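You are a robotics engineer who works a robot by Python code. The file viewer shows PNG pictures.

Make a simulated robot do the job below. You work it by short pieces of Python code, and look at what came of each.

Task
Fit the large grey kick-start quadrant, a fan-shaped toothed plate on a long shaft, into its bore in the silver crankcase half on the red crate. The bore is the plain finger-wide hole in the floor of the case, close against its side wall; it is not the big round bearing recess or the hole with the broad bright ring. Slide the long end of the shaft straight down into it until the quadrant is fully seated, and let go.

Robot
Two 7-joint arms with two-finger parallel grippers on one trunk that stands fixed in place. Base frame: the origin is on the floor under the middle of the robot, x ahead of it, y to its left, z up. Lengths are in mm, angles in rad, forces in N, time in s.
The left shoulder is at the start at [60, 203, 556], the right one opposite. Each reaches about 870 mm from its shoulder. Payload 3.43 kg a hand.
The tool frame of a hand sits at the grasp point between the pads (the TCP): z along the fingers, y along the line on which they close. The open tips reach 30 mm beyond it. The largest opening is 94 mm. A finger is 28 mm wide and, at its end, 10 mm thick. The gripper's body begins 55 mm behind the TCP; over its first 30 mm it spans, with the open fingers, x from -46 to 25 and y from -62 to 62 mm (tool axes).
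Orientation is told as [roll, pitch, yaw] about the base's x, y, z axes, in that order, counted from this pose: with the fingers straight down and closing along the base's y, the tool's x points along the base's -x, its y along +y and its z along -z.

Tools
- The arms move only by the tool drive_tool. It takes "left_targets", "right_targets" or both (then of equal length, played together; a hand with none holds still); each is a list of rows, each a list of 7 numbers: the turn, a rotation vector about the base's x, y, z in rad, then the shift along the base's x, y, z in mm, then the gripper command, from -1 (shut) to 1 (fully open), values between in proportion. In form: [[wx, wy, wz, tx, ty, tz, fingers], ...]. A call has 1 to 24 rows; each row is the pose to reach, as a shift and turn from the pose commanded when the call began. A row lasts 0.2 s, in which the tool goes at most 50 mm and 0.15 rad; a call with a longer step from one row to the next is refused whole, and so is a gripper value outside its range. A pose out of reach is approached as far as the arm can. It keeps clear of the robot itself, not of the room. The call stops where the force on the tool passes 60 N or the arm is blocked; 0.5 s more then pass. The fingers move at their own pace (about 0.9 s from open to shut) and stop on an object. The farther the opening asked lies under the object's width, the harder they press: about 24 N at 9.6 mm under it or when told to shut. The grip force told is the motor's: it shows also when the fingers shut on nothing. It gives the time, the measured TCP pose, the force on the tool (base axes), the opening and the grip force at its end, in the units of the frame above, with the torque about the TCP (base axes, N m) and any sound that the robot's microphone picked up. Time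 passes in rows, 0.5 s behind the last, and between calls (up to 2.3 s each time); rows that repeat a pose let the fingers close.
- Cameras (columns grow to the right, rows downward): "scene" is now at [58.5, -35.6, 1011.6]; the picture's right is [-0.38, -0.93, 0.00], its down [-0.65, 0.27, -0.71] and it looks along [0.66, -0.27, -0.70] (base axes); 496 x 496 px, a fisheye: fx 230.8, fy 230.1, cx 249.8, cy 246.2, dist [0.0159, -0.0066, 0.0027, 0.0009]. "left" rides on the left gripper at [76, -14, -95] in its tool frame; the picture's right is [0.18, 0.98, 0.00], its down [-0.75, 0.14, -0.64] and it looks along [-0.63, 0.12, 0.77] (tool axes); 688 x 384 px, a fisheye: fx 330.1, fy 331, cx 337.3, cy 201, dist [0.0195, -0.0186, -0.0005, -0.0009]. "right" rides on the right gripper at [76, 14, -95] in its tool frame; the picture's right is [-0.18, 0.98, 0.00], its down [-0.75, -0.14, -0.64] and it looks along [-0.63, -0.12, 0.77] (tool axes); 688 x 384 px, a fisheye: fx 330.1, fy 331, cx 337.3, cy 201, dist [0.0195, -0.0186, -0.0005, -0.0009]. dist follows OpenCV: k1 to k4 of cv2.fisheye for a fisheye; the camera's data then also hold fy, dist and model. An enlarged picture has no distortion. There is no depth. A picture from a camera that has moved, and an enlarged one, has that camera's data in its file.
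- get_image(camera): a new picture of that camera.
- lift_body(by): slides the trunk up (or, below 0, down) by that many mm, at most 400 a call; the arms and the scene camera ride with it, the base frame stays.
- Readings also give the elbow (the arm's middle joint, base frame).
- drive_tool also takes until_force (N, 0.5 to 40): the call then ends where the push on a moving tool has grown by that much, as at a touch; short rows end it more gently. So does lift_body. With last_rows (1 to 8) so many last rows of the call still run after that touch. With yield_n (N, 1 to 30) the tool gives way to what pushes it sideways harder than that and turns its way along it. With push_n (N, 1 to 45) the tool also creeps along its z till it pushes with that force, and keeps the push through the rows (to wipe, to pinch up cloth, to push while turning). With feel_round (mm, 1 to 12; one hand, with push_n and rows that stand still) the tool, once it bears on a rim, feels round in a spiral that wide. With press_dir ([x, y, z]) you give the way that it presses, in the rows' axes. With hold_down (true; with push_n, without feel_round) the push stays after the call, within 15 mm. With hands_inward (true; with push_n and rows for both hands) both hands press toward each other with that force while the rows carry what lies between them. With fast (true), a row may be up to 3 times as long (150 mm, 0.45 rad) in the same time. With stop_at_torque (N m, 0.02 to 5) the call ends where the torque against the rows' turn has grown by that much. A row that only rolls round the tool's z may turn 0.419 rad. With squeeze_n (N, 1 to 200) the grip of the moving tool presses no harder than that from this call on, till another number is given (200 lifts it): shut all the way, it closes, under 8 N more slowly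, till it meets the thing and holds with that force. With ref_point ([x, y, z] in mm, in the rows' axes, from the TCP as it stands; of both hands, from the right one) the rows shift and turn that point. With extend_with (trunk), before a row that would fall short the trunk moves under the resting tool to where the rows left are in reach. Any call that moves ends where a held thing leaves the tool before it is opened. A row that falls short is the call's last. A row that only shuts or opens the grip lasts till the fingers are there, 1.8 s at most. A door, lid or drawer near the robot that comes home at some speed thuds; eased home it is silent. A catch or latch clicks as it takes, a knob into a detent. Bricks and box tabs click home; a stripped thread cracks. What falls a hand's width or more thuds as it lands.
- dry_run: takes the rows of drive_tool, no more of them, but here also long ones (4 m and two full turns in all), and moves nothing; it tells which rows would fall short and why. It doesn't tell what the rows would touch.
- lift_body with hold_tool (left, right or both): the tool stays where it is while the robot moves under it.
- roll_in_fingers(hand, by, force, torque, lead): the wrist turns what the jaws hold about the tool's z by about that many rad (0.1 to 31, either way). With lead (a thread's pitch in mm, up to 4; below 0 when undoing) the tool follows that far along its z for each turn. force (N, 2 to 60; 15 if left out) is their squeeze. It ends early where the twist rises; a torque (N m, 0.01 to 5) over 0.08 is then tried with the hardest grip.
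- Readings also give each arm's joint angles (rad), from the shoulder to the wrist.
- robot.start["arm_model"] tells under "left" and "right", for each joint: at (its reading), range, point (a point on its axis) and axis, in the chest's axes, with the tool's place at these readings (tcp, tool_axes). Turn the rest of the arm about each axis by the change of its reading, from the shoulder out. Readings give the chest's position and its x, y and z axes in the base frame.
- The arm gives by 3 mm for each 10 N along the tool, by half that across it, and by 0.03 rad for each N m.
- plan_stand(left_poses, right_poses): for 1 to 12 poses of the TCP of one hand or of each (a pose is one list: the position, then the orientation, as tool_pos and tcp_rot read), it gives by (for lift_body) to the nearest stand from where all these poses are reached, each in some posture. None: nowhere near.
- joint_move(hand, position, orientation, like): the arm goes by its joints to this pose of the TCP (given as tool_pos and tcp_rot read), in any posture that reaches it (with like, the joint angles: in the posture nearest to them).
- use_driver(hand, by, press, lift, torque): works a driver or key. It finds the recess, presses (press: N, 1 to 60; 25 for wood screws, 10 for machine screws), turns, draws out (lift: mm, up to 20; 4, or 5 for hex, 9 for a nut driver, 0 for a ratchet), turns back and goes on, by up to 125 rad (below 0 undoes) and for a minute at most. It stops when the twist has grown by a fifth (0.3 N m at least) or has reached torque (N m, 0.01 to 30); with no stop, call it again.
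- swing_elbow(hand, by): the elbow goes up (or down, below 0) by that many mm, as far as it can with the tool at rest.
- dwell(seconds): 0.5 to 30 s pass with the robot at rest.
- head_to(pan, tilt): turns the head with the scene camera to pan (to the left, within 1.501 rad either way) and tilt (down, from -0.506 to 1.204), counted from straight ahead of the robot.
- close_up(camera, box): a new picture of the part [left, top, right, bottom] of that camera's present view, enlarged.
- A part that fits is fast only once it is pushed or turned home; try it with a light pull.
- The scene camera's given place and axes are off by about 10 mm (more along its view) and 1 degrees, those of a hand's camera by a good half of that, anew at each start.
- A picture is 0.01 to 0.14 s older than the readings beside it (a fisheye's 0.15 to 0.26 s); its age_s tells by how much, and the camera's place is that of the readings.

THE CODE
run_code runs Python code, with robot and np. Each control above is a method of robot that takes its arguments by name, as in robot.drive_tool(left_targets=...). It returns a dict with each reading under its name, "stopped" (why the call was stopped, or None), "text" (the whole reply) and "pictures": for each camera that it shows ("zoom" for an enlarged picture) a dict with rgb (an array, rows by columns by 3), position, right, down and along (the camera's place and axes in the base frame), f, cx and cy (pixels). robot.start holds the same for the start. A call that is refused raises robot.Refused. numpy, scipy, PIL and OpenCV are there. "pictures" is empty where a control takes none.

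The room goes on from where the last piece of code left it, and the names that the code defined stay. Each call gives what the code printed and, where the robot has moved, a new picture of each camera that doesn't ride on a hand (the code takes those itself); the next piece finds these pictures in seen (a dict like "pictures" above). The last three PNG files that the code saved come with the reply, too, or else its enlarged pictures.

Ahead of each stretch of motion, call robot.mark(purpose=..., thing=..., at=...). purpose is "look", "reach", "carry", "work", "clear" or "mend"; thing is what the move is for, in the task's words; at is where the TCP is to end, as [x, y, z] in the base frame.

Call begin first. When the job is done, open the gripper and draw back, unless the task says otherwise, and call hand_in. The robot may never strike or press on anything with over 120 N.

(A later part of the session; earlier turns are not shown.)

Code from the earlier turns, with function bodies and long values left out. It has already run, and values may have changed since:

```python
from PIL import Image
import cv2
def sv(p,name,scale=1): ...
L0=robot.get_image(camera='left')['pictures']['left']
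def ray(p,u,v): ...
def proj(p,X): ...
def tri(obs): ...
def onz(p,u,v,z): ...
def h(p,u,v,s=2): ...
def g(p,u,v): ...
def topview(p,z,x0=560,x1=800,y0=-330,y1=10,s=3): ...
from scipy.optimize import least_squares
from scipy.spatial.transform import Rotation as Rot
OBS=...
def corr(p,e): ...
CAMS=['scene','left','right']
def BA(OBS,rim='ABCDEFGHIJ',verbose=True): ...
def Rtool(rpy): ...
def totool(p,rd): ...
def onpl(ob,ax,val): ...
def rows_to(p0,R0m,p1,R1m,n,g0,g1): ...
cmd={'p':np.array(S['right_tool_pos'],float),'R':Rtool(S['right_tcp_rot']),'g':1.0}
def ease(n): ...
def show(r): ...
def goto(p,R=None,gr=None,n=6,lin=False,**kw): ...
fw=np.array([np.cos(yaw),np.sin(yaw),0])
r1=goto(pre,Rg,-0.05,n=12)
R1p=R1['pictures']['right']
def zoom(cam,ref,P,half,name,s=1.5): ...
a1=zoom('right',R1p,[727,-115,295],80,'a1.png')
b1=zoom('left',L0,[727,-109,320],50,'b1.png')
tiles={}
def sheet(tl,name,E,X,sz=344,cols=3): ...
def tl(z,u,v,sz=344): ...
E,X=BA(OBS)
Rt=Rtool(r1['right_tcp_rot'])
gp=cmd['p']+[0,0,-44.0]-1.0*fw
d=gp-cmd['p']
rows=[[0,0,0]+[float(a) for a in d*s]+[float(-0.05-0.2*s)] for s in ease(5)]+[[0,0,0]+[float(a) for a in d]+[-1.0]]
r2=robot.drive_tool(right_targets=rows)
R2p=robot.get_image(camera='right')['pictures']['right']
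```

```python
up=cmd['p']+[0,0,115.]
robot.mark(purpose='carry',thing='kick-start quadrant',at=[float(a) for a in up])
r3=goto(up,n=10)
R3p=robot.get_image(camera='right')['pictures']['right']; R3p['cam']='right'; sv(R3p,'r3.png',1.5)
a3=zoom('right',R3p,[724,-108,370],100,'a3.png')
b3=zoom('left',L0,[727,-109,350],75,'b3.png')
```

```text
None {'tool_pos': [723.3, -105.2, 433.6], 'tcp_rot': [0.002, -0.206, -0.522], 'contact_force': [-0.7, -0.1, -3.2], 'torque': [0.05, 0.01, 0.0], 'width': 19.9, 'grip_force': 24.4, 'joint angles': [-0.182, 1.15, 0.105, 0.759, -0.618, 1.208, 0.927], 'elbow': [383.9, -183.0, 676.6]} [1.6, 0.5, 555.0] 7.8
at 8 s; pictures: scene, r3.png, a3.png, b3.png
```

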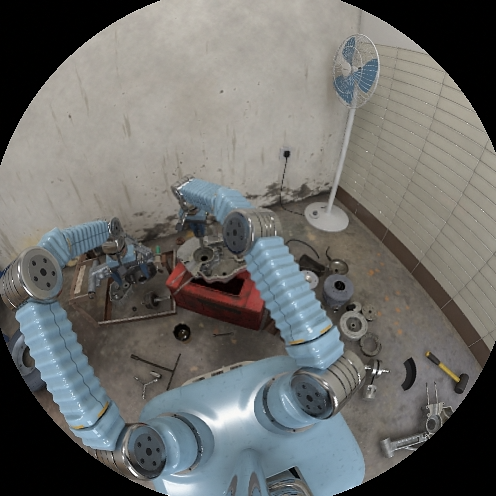

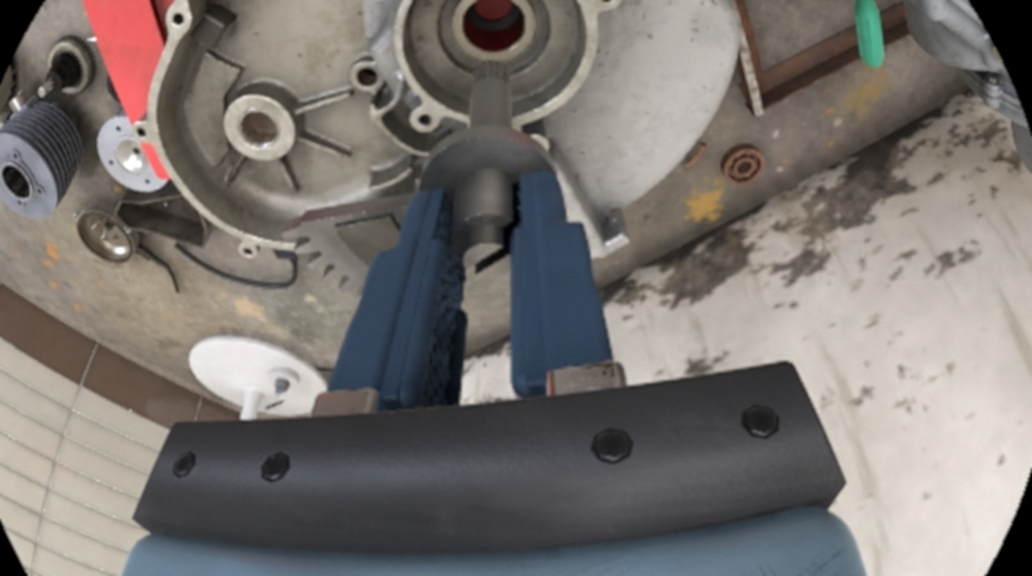

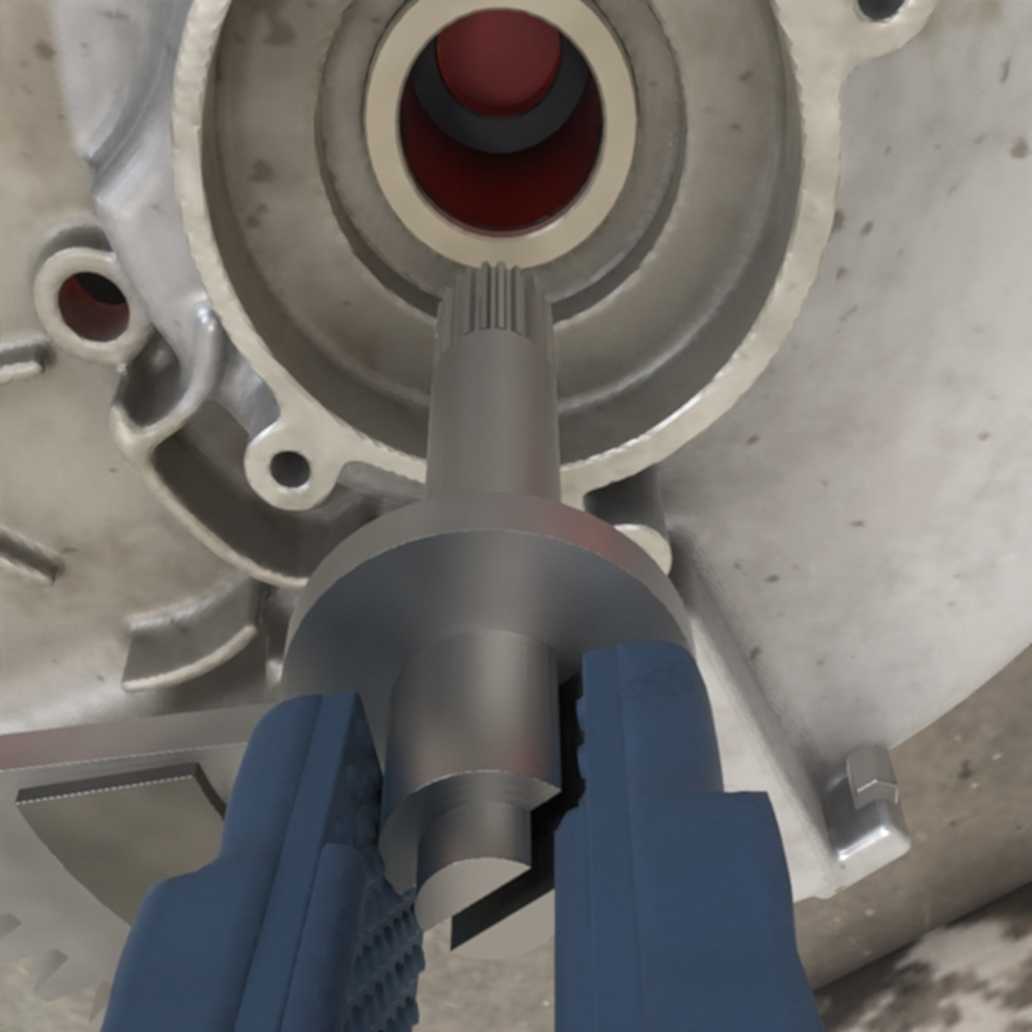

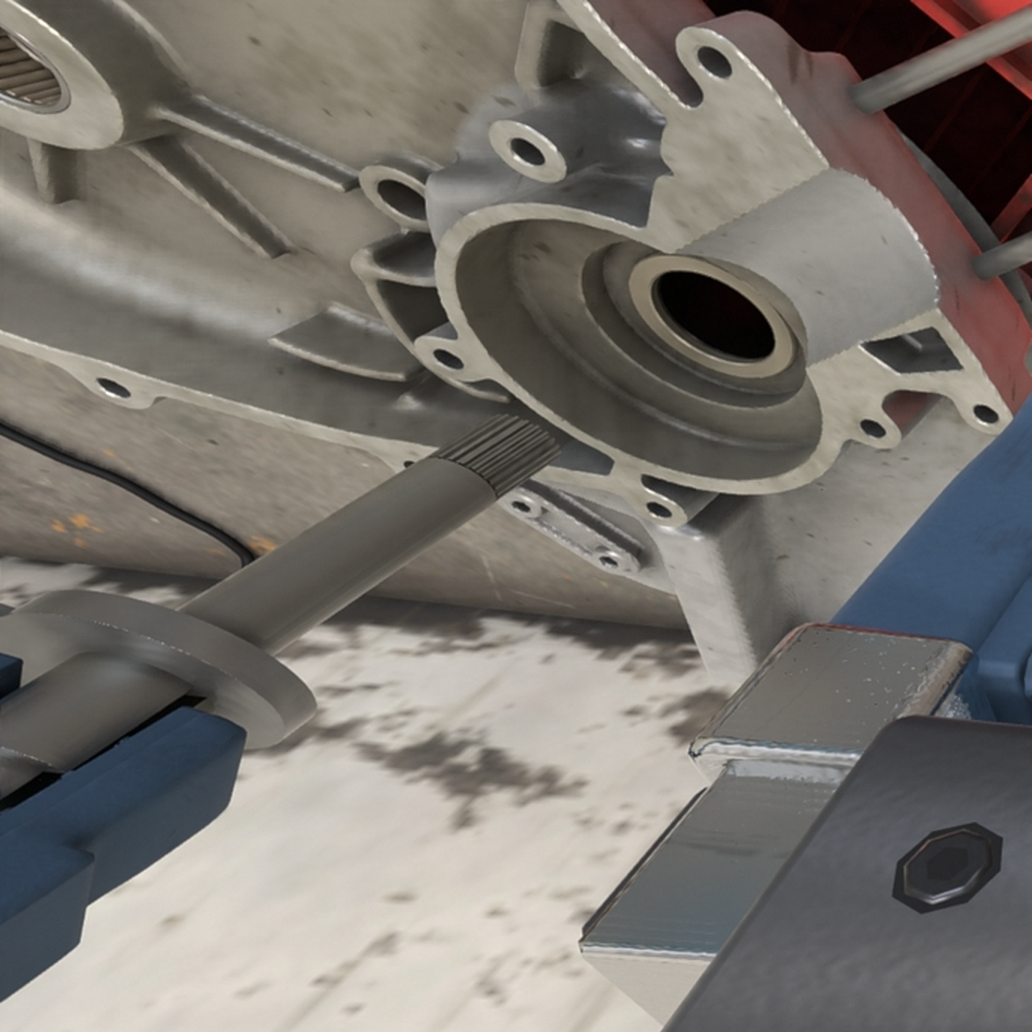

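```python
a4=zoom('right',R3p,[722,-108,365],55,'a4.png')
b4=zoom('left',L0,[727,-109,362],50,'b4.png')
t3={}
for n in ['A','I','J','small']:
    t3[n]=zoom('right',corr(R3p,E['right']),X[n],24,None)
sheet(t3,'s.png',E,X,cols=2)
```

```text
at 8 s; pictures: a4.png, b4.png, s.png
```

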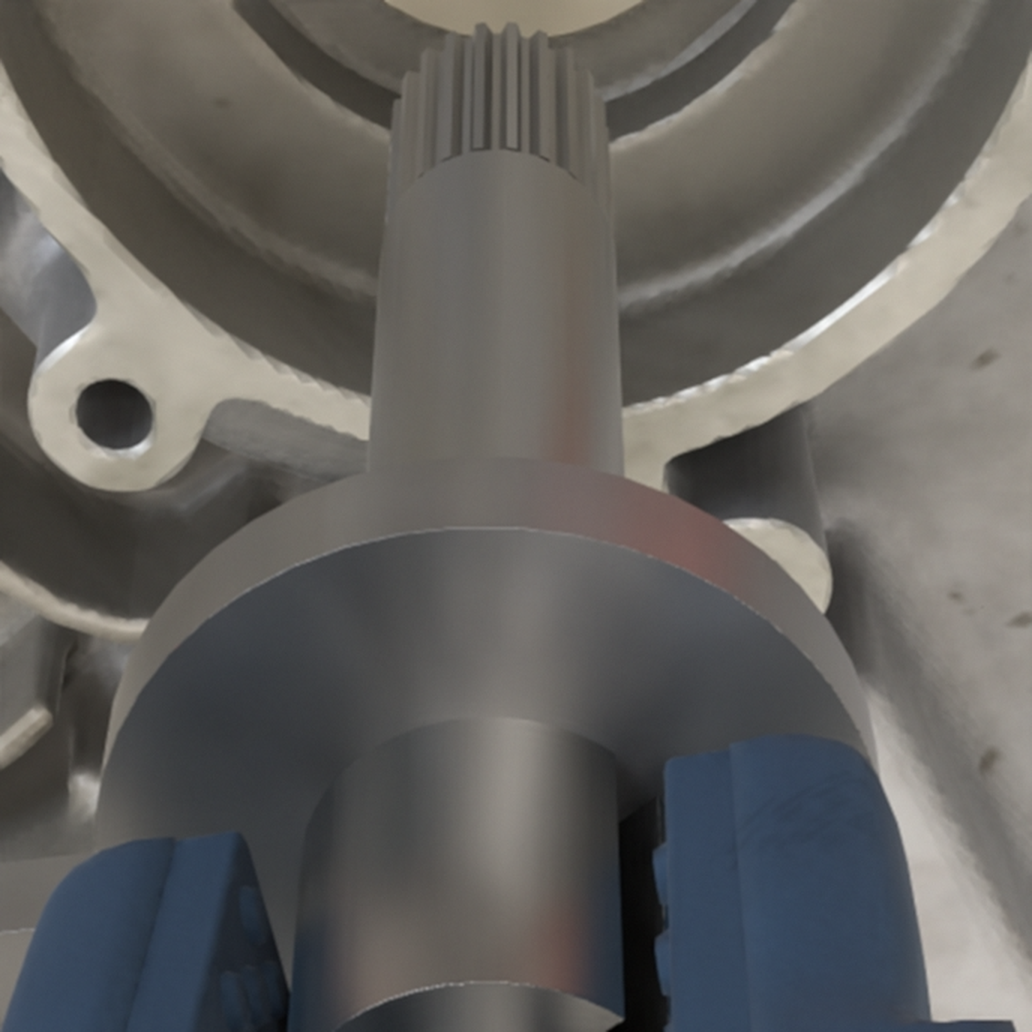

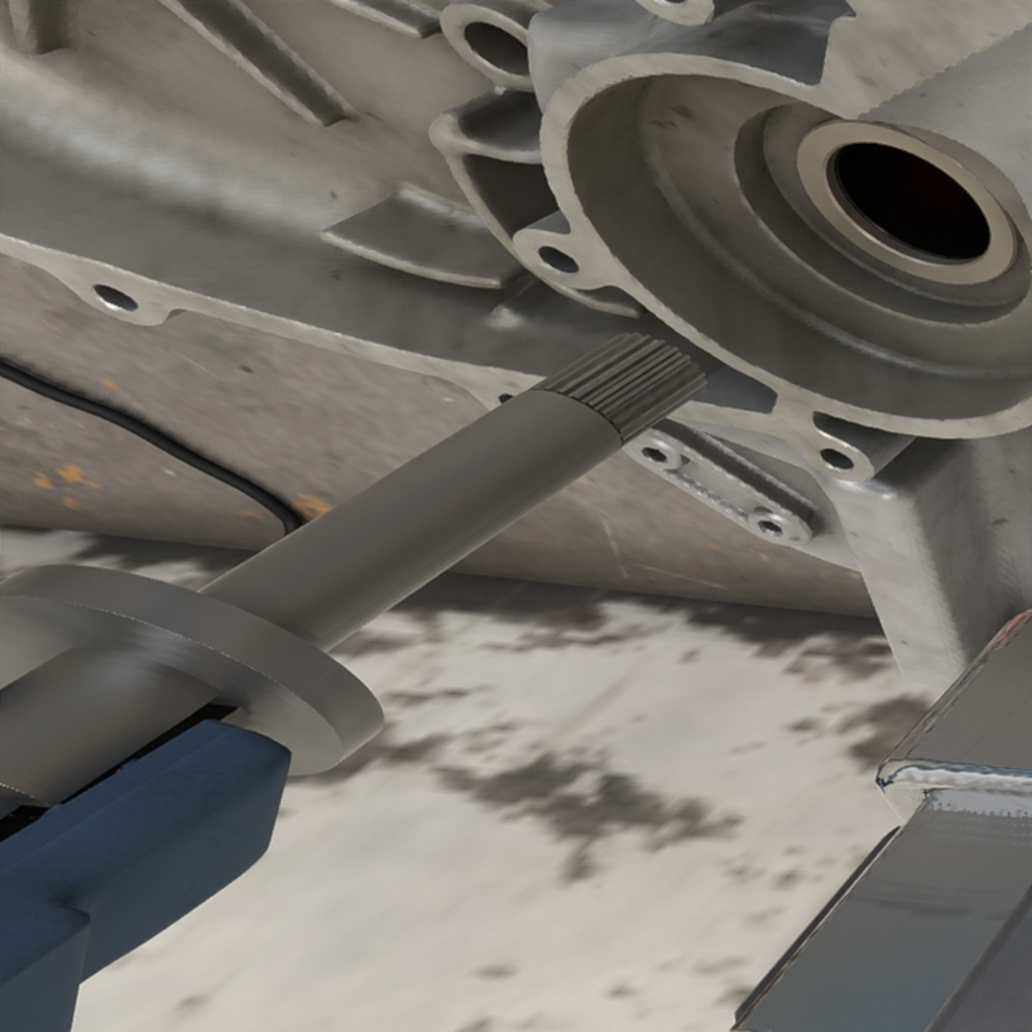

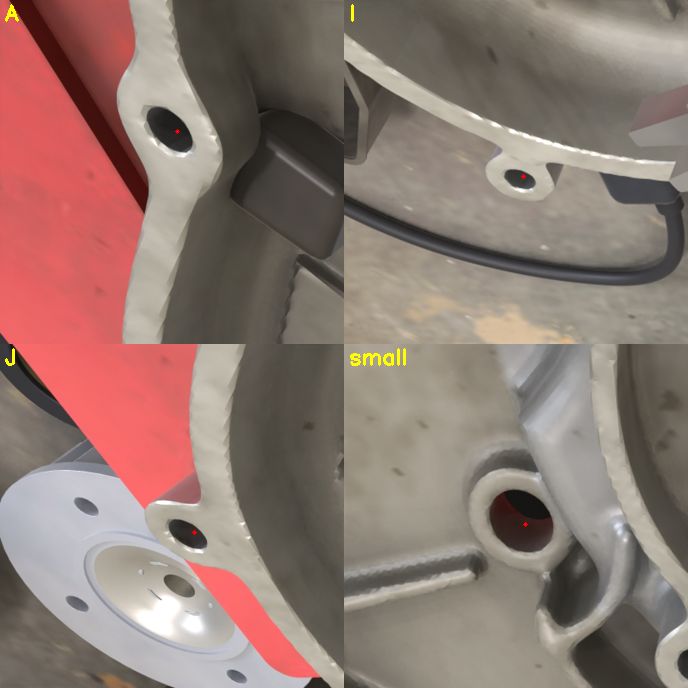

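```python
for n,uv in {'A':(169,129),'I':(520,179),'J':(188,534),'small':(521,521)}.items(): OBS[n].append(tl(t3[n],*uv))
OBS['K']=[g(a4,114,414),g(b4,558,260)]
OBS['recess']=[g(a3,501,122),g(b4,910,202)]
OBS['H'].append(g(b4,115,298)); OBS['F'].append(g(b4,837,459)); OBS['C'].append(g(b3,714,62)); OBS['D'].append(g(b3,985,414)); OBS['boss'].append(g(b3,527,151)); OBS['E'].append(g(b3,873,429))
OBS['H'].append(g(b1,113,471)); OBS['F'].append(g(b1,835,632)); OBS['C'].append(g(b1,909,40)); OBS['boss'].append(g(b1,661,157)); OBS['G'].append(g(b1,515,578))
def key(p): return (p['cam'],)+tuple(np.round(p['position'],1))+tuple(np.round(p['along'],4))
FING=[(r1,'f1','f2')]
def BA2(OBS,verbose=True):
    global E,X,EP
    names=list(OBS); X0=np.array([X[n] if n in X else tri([(corr(p,E[p['cam']]),u,v) for p,u,v in OBS[n]])[0] for n in names])
    keys=sorted({key(p) for n in names for p,_,_ in OBS[n]}); nk=len(keys)
    sig={'scene':[10,10,15,.017,.017,.017],'left':[3,3,4,.007,.007,.007],'right':[3,3,4,.007,.007,.007]}
    ob=[(i,keys.index(key(p)),CAMS.index(p['cam']),p,u,v) for i,n in enumerate(names) for p,u,v in OBS[n]]
    I=np.array([o[0] for o in ob]);K=np.array([o[1] for o in ob]);C=np.array([o[2] for o in ob])
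    A=np.array([np.stack([corr(o[3],np.zeros(6))[k] for k in('right','down','along')],1) for o in ob]); Pos=np.array([o[3]['position'] for o in ob])
    xy=np.array([[(o[4]-o[3]['cx'])/o[3]['f'],(o[5]-o[3]['cy'])/o[3]['f']] for o in ob]); sg=np.where(C==0,.5,.2)
    def res(x):
        Ec=x[:18].reshape(3,6); Ek=x[18:18+6*nk].reshape(-1,6); P=x[18+6*nk:].reshape(-1,3); e=Ec[C]+Ek[K]
        d=np.einsum('nji,nj->ni',A,P[I]-Pos)-e[:,:3]; d=Rot.from_rotvec(e[:,3:]).inv().apply(d)
        r=[((d[:,:2]/d[:,2:]-xy)*d[:,2:]/sg[:,None]).ravel(),(Ec/np.array([sig[c] for c in CAMS])).ravel(),(Ek/[.4,.4,.4,.0015,.0015,.0015]).ravel()]
        for rd,a,b in FING:
            Rt=Rtool(rd['right_tcp_rot']); fa=Rt.T@(P[names.index(a)]-rd['right_tool_pos']); fb=Rt.T@(P[names.index(b)]-rd['right_tool_pos'])
            r.append([(fa[1]+fb[1])/2/.6])
        return np.concatenate(r)
    s=least_squares(res,np.r_[np.concatenate([E[c] for c in CAMS]),np.zeros(6*nk),X0.ravel()],x_scale='jac',loss='soft_l1',f_scale=2)
    E={c:s.x[6*i:6*i+6] for i,c in enumerate(CAMS)}; EP=dict(zip(keys,s.x[18:18+6*nk].reshape(-1,6))); X=dict(zip(names,s.x[18+6*nk:].reshape(-1,3)))
    if verbose:
        for c in CAMS: print(c,E[c][:3].round(1),E[c][3:].round(4))
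        for k in keys: print(k[:2],EP[k][:3].round(1),EP[k][3:].round(4))
        for n in names: print(n,X[n].round(1),tri([(cc(p),u,v) for p,u,v in OBS[n]])[1])
    P=np.array([X[n] for n in 'ABCDEFGHIJK']); print('rim',np.linalg.lstsq(np.c_[P[:,:2]-P[:,:2].mean(0),np.ones(len(P))],P[:,2],rcond=None)[0].round(4))
def cc(p): return corr(p,E[p['cam']]+EP.get(key(p),0))
BA2(OBS)
# model: origin at disk top centre, axis up
def frame(ax):
    ax=ax/np.linalg.norm(ax); e1=np.cross([0,1,0],ax); e1/=np.linalg.norm(e1); return e1,np.cross(ax,e1),ax
def d_sil(ob,c,ax,r):
    o,d=ray(*ob); n=np.cross(d,ax); return abs((o-c)@n)/np.linalg.norm(n)-r
tt=np.linspace(0,2*np.pi,1441)
def d_circ(ob,c,ax,r):
    o,d=ray(*ob); e1,e2,ax=frame(ax); P=o+d*((c-o)@ax)/(d@ax)-c; rho=np.linalg.norm(P); u=P/rho
    n=np.cross(np.cross(ax,u),d); n/=np.linalg.norm(n); return (rho-r)*abs(u@n)
ca4,cb4,ca3=cc(a4),cc(b4),cc(a3)
sil=[g(ca4,*p) for p in [(384,235),(374,350),(368,460),(613,240),(619,350),(624,460)]]+[g(cb4,*p) for p in [(528,390),(300,527),(205,587),(622,445),(450,567),(330,650)]]
tip=[g(ca4,*p) for p in [(481,22),(511,22),(539,31),(453,31),(428,48),(407,71),(567,47),(587,69)]]+[g(cb4,*p) for p in [(638,333),(665,341),(690,358),(706,378)]]
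spl=[g(ca4,*p) for p in [(497,150),(440,163),(405,192),(556,165),(585,187)]]+[g(cb4,*p) for p in [(545,390),(580,402),(610,423)]]
dtop=[g(ca4,*p) for p in [(490,527),(300,563),(200,629),(130,715),(700,576),(800,648)]]+[g(cb4,*p) for p in [(30,597),(150,625),(250,672),(325,724),(340,755),(310,774)]]
dbot=[g(ca4,*p) for p in [(490,457),(300,494),(200,560),(700,507),(800,590)]]+[g(cb4,*p) for p in [(60,565),(150,578),(340,662),(382,712)]]
step=[g(ca4,*p) for p in [(480,982),(400,995),(350,1020),(560,990),(620,1016)]]
def fres(x):
    c=x[:3]; ax=np.array([x[3],x[4],1]); ax/=np.linalg.norm(ax); r,Rd,L,Ls,T,Hs=x[5:]
    return [d_sil(o,c,ax,r) for o in sil]+[d_circ(o,c-L*ax,ax,r) for o in tip]+[d_circ(o,c-Ls*ax,ax,r) for o in spl]+[d_circ(o,c,ax,Rd) for o in dtop]+[d_circ(o,c-T*ax,ax,Rd) for o in dbot]+[d_circ(o,c+Hs*ax,ax,10) for o in step]
s=least_squares(fres,[723,-106,398,0,0,8,21,85,70,6,20]); print(s.x.round(3),np.round(s.fun,2)); Q=s.x
```

```text
scene [5.6 6.4 0.7] [-0.0292  0.0011  0.0102]
left [ 1.8 -2.7 -0.9] [-0.0035 -0.0007  0.01  ]
right [5.3 1.8 0. ] [ 0.0022 -0.0004 -0.0042]
('left', np.float64(524.2)) [-0.  -0.1  0.1] [-0.0003 -0.0003  0.0001]
('left', np.float64(524.4)) [ 0.  -0.  -0.1] [-0.      0.0002 -0.0003]
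('left', np.float64(524.5)) [ 0.   0.1 -0. ] [0.0001 0.     0.0006]
('right', np.float64(467.7)) [ 0.   0.1 -0.1] [-0.0009 -0.0004 -0.0008]
('right', np.float64(647.5)) [ 0.  -0.2  0.5] [0.0002 0.0006 0.0012]
('right', np.float64(649.3)) [ 0.   0.1 -0.4] [ 0.0008 -0.0002 -0.0005]
('scene', np.float64(58.5)) [0. 0. 0.] [-0.0002  0.      0.0001]
A [ 591.4 -203.4  275.8] [0.3, 0.1, 0.1, 0.1, 0.1]
B [ 597.3 -118.9  276.9] [0.2, 0.1, 0.1]
C [629.2 -46.2 276.8] [0.2, 0.0, 0.2, 0.1, 0.1]
boss [ 661.2 -102.3  276.5] [0.2, 0.1, 0.2, 0.2, 0.1]
D [727.8  -8.7 277.1] [0.2, 0.2, 0.1, 0.2]
E [739.8 -44.7 276.8] [0.2, 0.5, 0.1, 0.0, 0.2]
F [ 788.7 -126.6  276.5] [0.1, 0.1, 0.0, 0.1, 0.1]
G [ 783.4 -195.6  276. ] [0.1, 0.1, 0.2, 0.2]
H [ 763.8 -265.9  275.4] [0.1, 0.4, 0.0, 0.1, 0.1]
I [ 714.3 -329.4  275.3] [0.2, 0.1, 0.2, 0.1, 0.2]
J [ 604.4 -287.7  275.1] [0.1, 0.1, 0.1, 0.1]
small [ 700.2 -176.9  247.5] [0.3, 0.1, 0.3]
bore [ 612.7 -156.9  248.1] [0.2, 0.2, 0.1]
hex [630.5 -98.8 258. ] [0.2, 0.1, 0.1]
top [ 724.9 -105.7  310.9] [0.2, 0.1, 0.1, 0.2]
notch [ 713.5 -122.6  283.6] [0.3, 0.0, 0.2, 0.1]
p1 [ 830.5 -213.9  245. ] [0.2, 0.1, 0.1, 0.1]
p2 [ 856.7 -196.   245. ] [0.0, 0.0, 0.0]
tooth0 [ 689.1 -167.4  281.6] [0.4, 0.4]
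toothN [ 762.1 -166.4  283.2] [0.3, 0.1, 0.2]
recess [ 724.6 -101.4  250.5] [0.1, 0.1]
f1 [ 705.3 -121.7  331.6] [0.0, 0.0]
f2 [728.1 -80.5 333.3] [0.1, 0.1]
f1b [ 729.8 -137.1  335.3] [0.2, 0.2]
pk0 [ 709.7 -131.5  283.9] [0.2, 0.2]
pk1 [ 699.9 -149.2  282.6] [0.0, 0.0]
K [ 734.7 -160.2  276. ] [0.1, 0.1]
rim [-1.000000e-04  6.300000e-03  2.761511e+02]
[ 7.23902e+02 -1.06175e+02  3.97556e+02 -1.40000e-02 -1.80000e-02
  7.54800e+00  2.11640e+01  8.37580e+01  7.07130e+01  6.20800e+00
  1.92500e+01] [ 0.23  0.42  0.37  0.53  0.61  0.63  0.25  0.58  0.38 -0.03  0.42  0.44
  0.54  0.55  0.48  0.46  0.36  0.37  0.54  0.52 -0.27 -0.4  -0.62 -0.35
 -2.01 -1.62 -0.8  -1.5  -0.79  0.97 -1.84 -1.14  0.19  0.15 -0.09 -0.2
  0.26  0.23  0.06  0.04 -0.38 -0.23 -0.2  -0.44  0.1   0.13  0.06  0.24
  0.03 -0.14 -0.07  0.05 -0.18 -0.04 -0.03 -0.08  0.07  0.07]
at 8 s; pictures: none, as the robot has not moved
```

```python
best=min((least_squares(fres,[723,-106,398,0,0,8,21,L,L-dl,6,20]) for L in(75,85,95) for dl in (12,20)),key=lambda s:s.cost)
Q=best.x; np.set_printoptions(suppress=True); print(Q.round(4),np.round(best.fun,2))
def overlay(p,circles,name,s=1.5):
    im=cv2.resize(np.asarray(p['rgb']).astype(np.uint8),None,fx=s,fy=s,interpolation=cv2.INTER_CUBIC)
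    for c,ax,r in circles:
        e1,e2,ax=frame(np.array(ax,float)); t=np.linspace(0,2*np.pi,60,endpoint=False)[:,None]
        for u,v in (proj(p,c+r*(np.cos(t)*e1+np.sin(t)*e2))+.5)*s-.5: cv2.circle(im,(int(round(u)),int(round(v))),1,(0,255,0),-1)
    Image.fromarray(im).save(name)
def qc(c,ax):
    r,Rd,L,Ls,T,Hs=Q[5:]
    return [(c-L*ax,ax,r),(c-Ls*ax,ax,r),(c,ax,Rd),(c-T*ax,ax,Rd),(c+Hs*ax,ax,10),(c,ax,10)]
ax=np.array([Q[3],Q[4],1]); ax/=np.linalg.norm(ax)
overlay(ca4,qc(Q[:3],ax),'o1.png'); overlay(cb4,qc(Q[:3],ax),'o2.png')
```

```text
[ 723.3965 -105.5744  397.7688   -0.0138   -0.0179    7.9027   20.7535
   82.6331   64.1103    6.2462   19.9344] [-0.09  0.1   0.05  0.02  0.09  0.1  -0.17  0.17 -0.03 -0.35  0.09  0.11
  0.05  0.04 -0.05 -0.   -0.07 -0.03 -0.   -0.03  0.01  0.1  -0.08 -0.
 -0.08 -0.03 -0.01 -0.    0.07  0.1  -0.01 -0.04 -0.01  0.05 -0.08 -0.03
  0.07  0.11  0.19  0.1  -0.32 -0.1   0.08 -0.08 -0.12  0.01  0.06  0.03
 -0.09  0.01 -0.03  0.09 -0.   -0.03  0.01 -0.03  0.04  0.  ]
at 8 s; pictures: o1.png, o2.png
```

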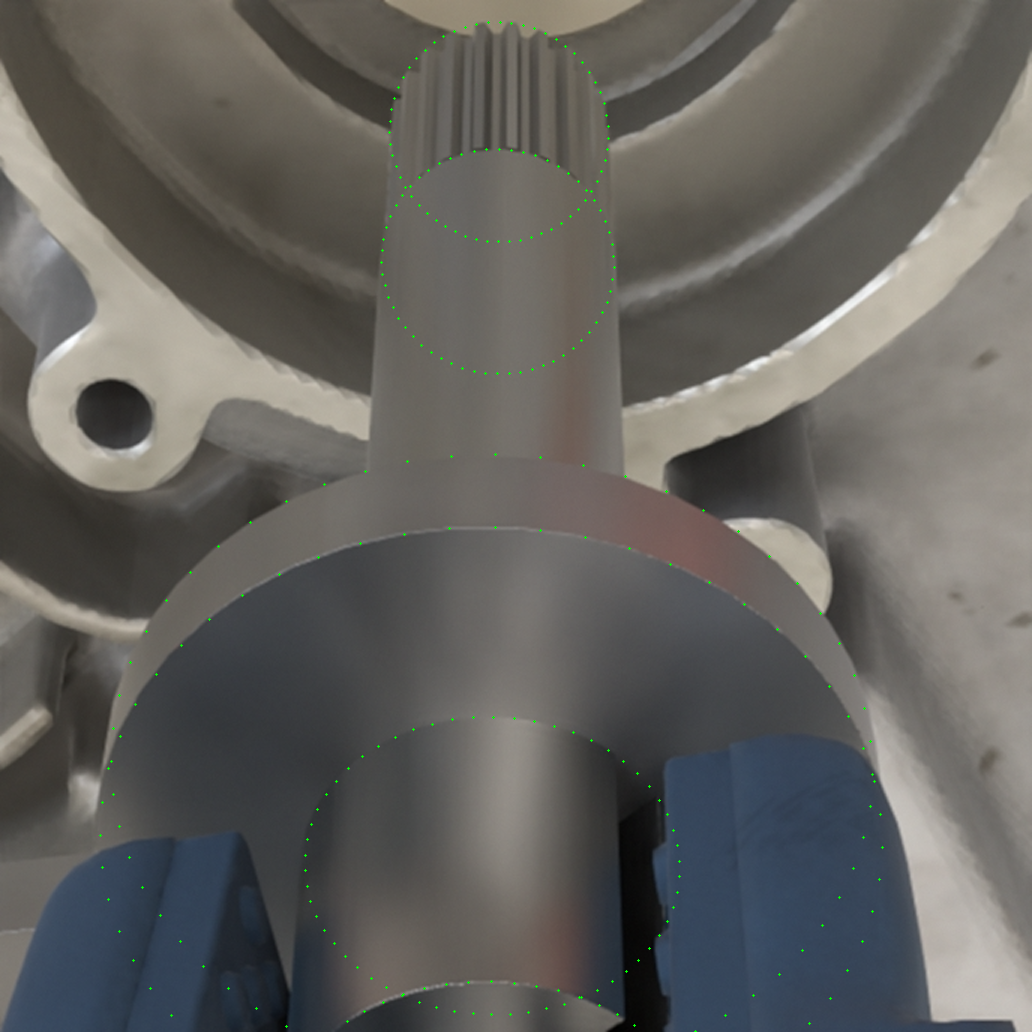

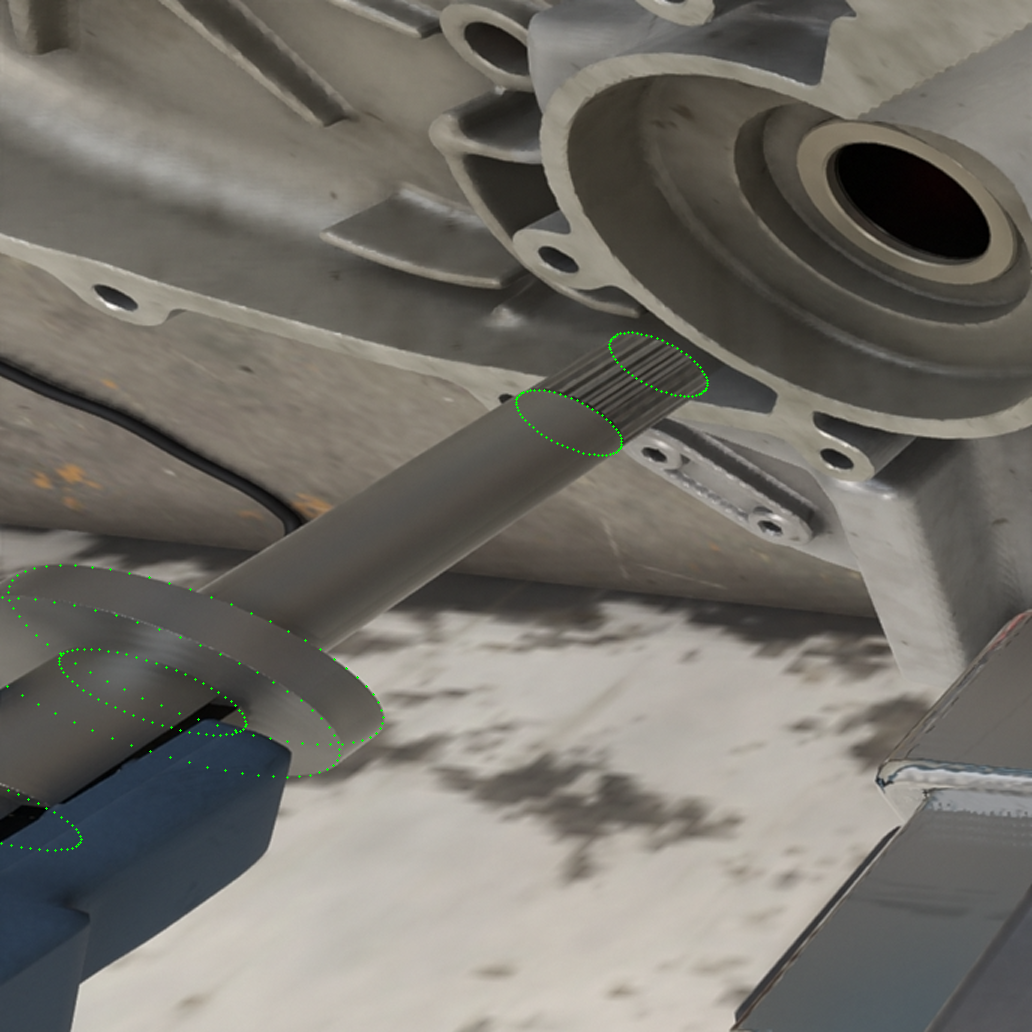

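```python
Rm=Rtool(r3['right_tcp_rot']); pm=np.array(r3['right_tool_pos'])
tipw=Q[:3]-Q[7]*ax; tip_t=Rm.T@(tipw-pm); ax_t=Rm.T@ax; c_t=Rm.T@(Q[:3]-pm); print(tip_t,ax_t)
nrm=np.array([0,-0.005,1]); nrm/=np.linalg.norm(nrm)
def align(a,b): v=np.cross(a,b); return Rot.from_rotvec(v/np.linalg.norm(v)*np.arcsin(np.linalg.norm(v))).as_matrix()
Rz=Rot.from_rotvec([0,0,np.radians(51)]).as_matrix(); dR=align(Rz@ax,nrm)@Rz
tip1=X['bore']+9*nrm
w=Rot.from_matrix(dR).as_rotvec()
B=[tipw,tipw+(tip1-tipw)*[.55,.55,0],tip1+[0,0,45],tip1]
rows=[]
for s in ease(13):
    T=(1-s)**3*B[0]+3*s*(1-s)**2*B[1]+3*s*s*(1-s)*B[2]+s**3*B[3]
    Ri=Rot.from_rotvec(w*s).as_matrix(); p=T-Ri@(tipw-pm)
    rows.append([float(a) for a in list(w*s)+list(p-pm)+[-1]]); print(T.round(0),end=' ')
end=cmd['p']+rows[-1][3:6]
dr=robot.dry_run(right_targets=rows); print(dr['text'])
if 'every row' in dr['text']:
    robot.mark(purpose='carry',thing='kick-start quadrant',at=[float(a) for a in end])
    r4=robot.drive_tool(right_targets=rows); cmd.update(p=end,R=dR@cmd['R']); show(r4); print(end)
    R4p=robot.get_image(camera='right')['pictures']['right']; R4p['cam']='right'; sv(R4p,'r4.png',1.5)
    a5=zoom('right',cc(R4p),X['bore']+[0,0,20],40,'a5.png')
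    b5=zoom('left',cc(L0),X['bore']+[0,0,30],24,'b5.png')
```

```text
[ 23.71501036   1.34295423 116.04876609] [-0.20149899 -0.02044715 -0.97927528]
[ 722. -105.  315.] [ 714. -109.  315.] [ 702. -115.  315.] [ 687. -122.  313.] [ 670. -130.  310.] [ 653. -138.  306.] [ 639. -145.  300.] [ 627. -150.  291.] [ 619. -154.  282.] [ 615. -156.  273.] [ 613. -157.  265.] [ 613. -157.  259.] [ 613. -157.  257.] every row is in reach
None {'tool_pos': [611.7, -157.8, 374.7], 'tcp_rot': [-0.022, -0.205, 0.37], 'contact_force': [0.5, -0.1, -2.5], 'torque': [0.04, 0.04, -0.01], 'width': 19.9, 'grip_force': 24.2, 'joint angles': [0.105, 0.799, 0.265, 1.611, -0.801, 0.717, 0.272], 'elbow': [329.0, -291.9, 747.0]} [1.5, 0.3, 554.5] 11.0
[ 611.09423936 -157.95978656  373.00259818]
at 11 s; pictures: scene, r4.png, a5.png, b5.png
```

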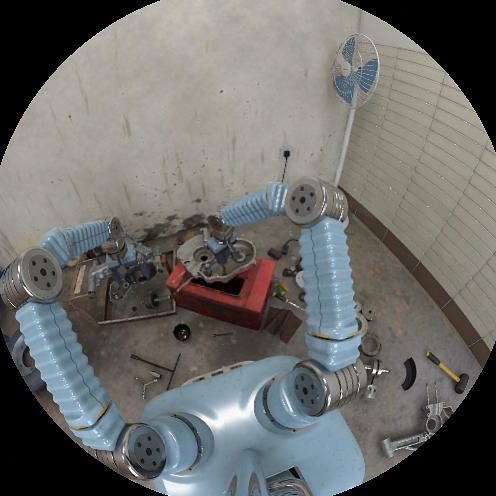

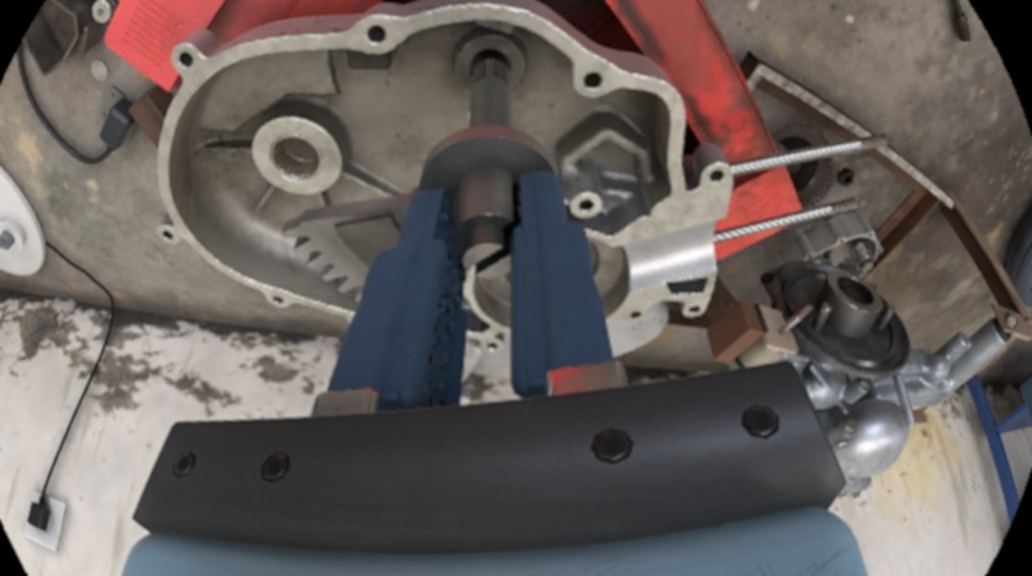

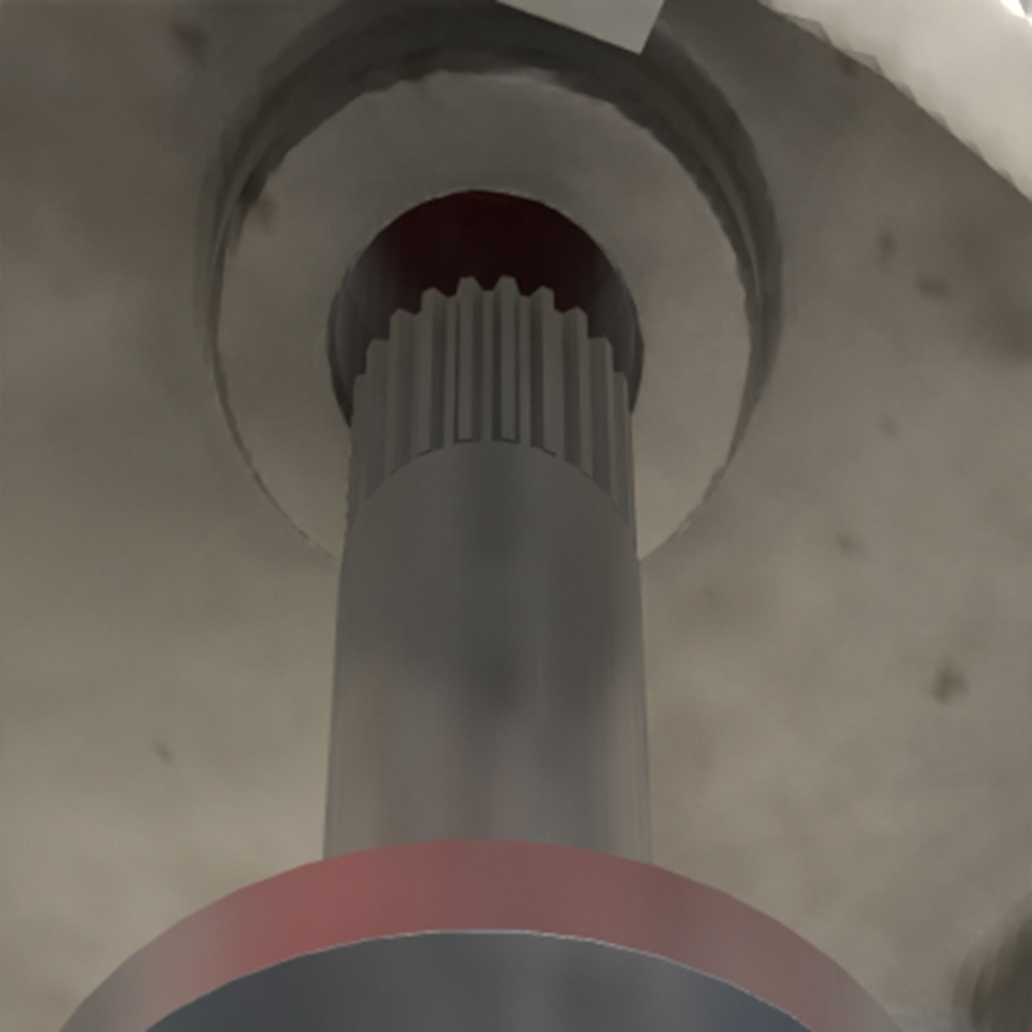

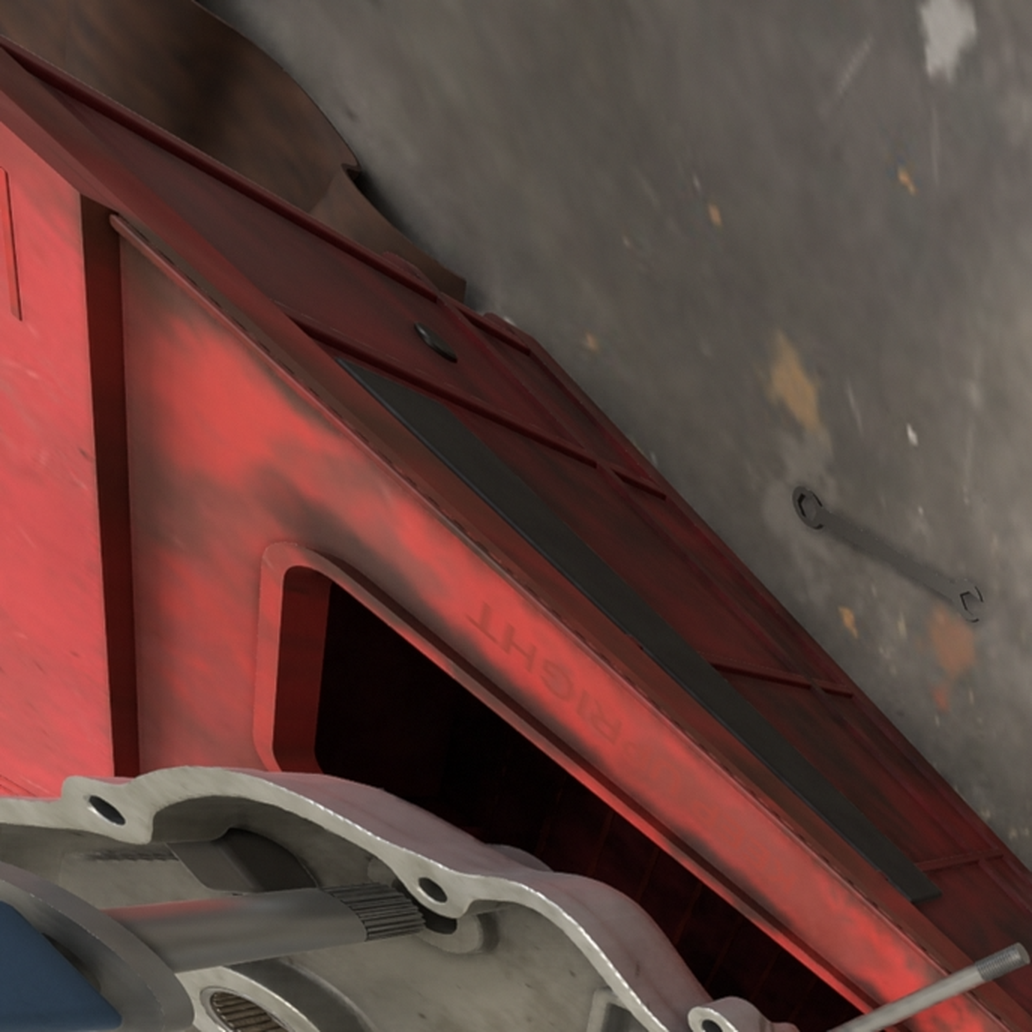

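```python
t4={}
for n in ['A','B','C','D','E','boss','H','I','J']:
    t4[n]=zoom('right',cc(R4p),X[n],24,None)
sheet(t4,'s.png',E,X)
Rm=Rtool(r4['right_tcp_rot']); pm=np.array(r4['right_tool_pos'])
c4=pm+Rm@c_t; ax4=Rm@ax_t; print(pm+Rm@tip_t,ax4)
circ=qc(c4,ax4)+[(X['bore'],nrm,9.0),(X['bore'],nrm,15.3)]
overlay(cc(a5),circ,'o1.png'); overlay(cc(b5),circ,'o2.png',3)
Image.open('o2.png').crop((0,1500,1100,2064)).save('o2.png')
```

```text
[ 612.5157679  -158.78167602  256.25215414] [-0.00236672  0.000262    0.99999716]
at 11 s; pictures: s.png, o1.png, o2.png
```

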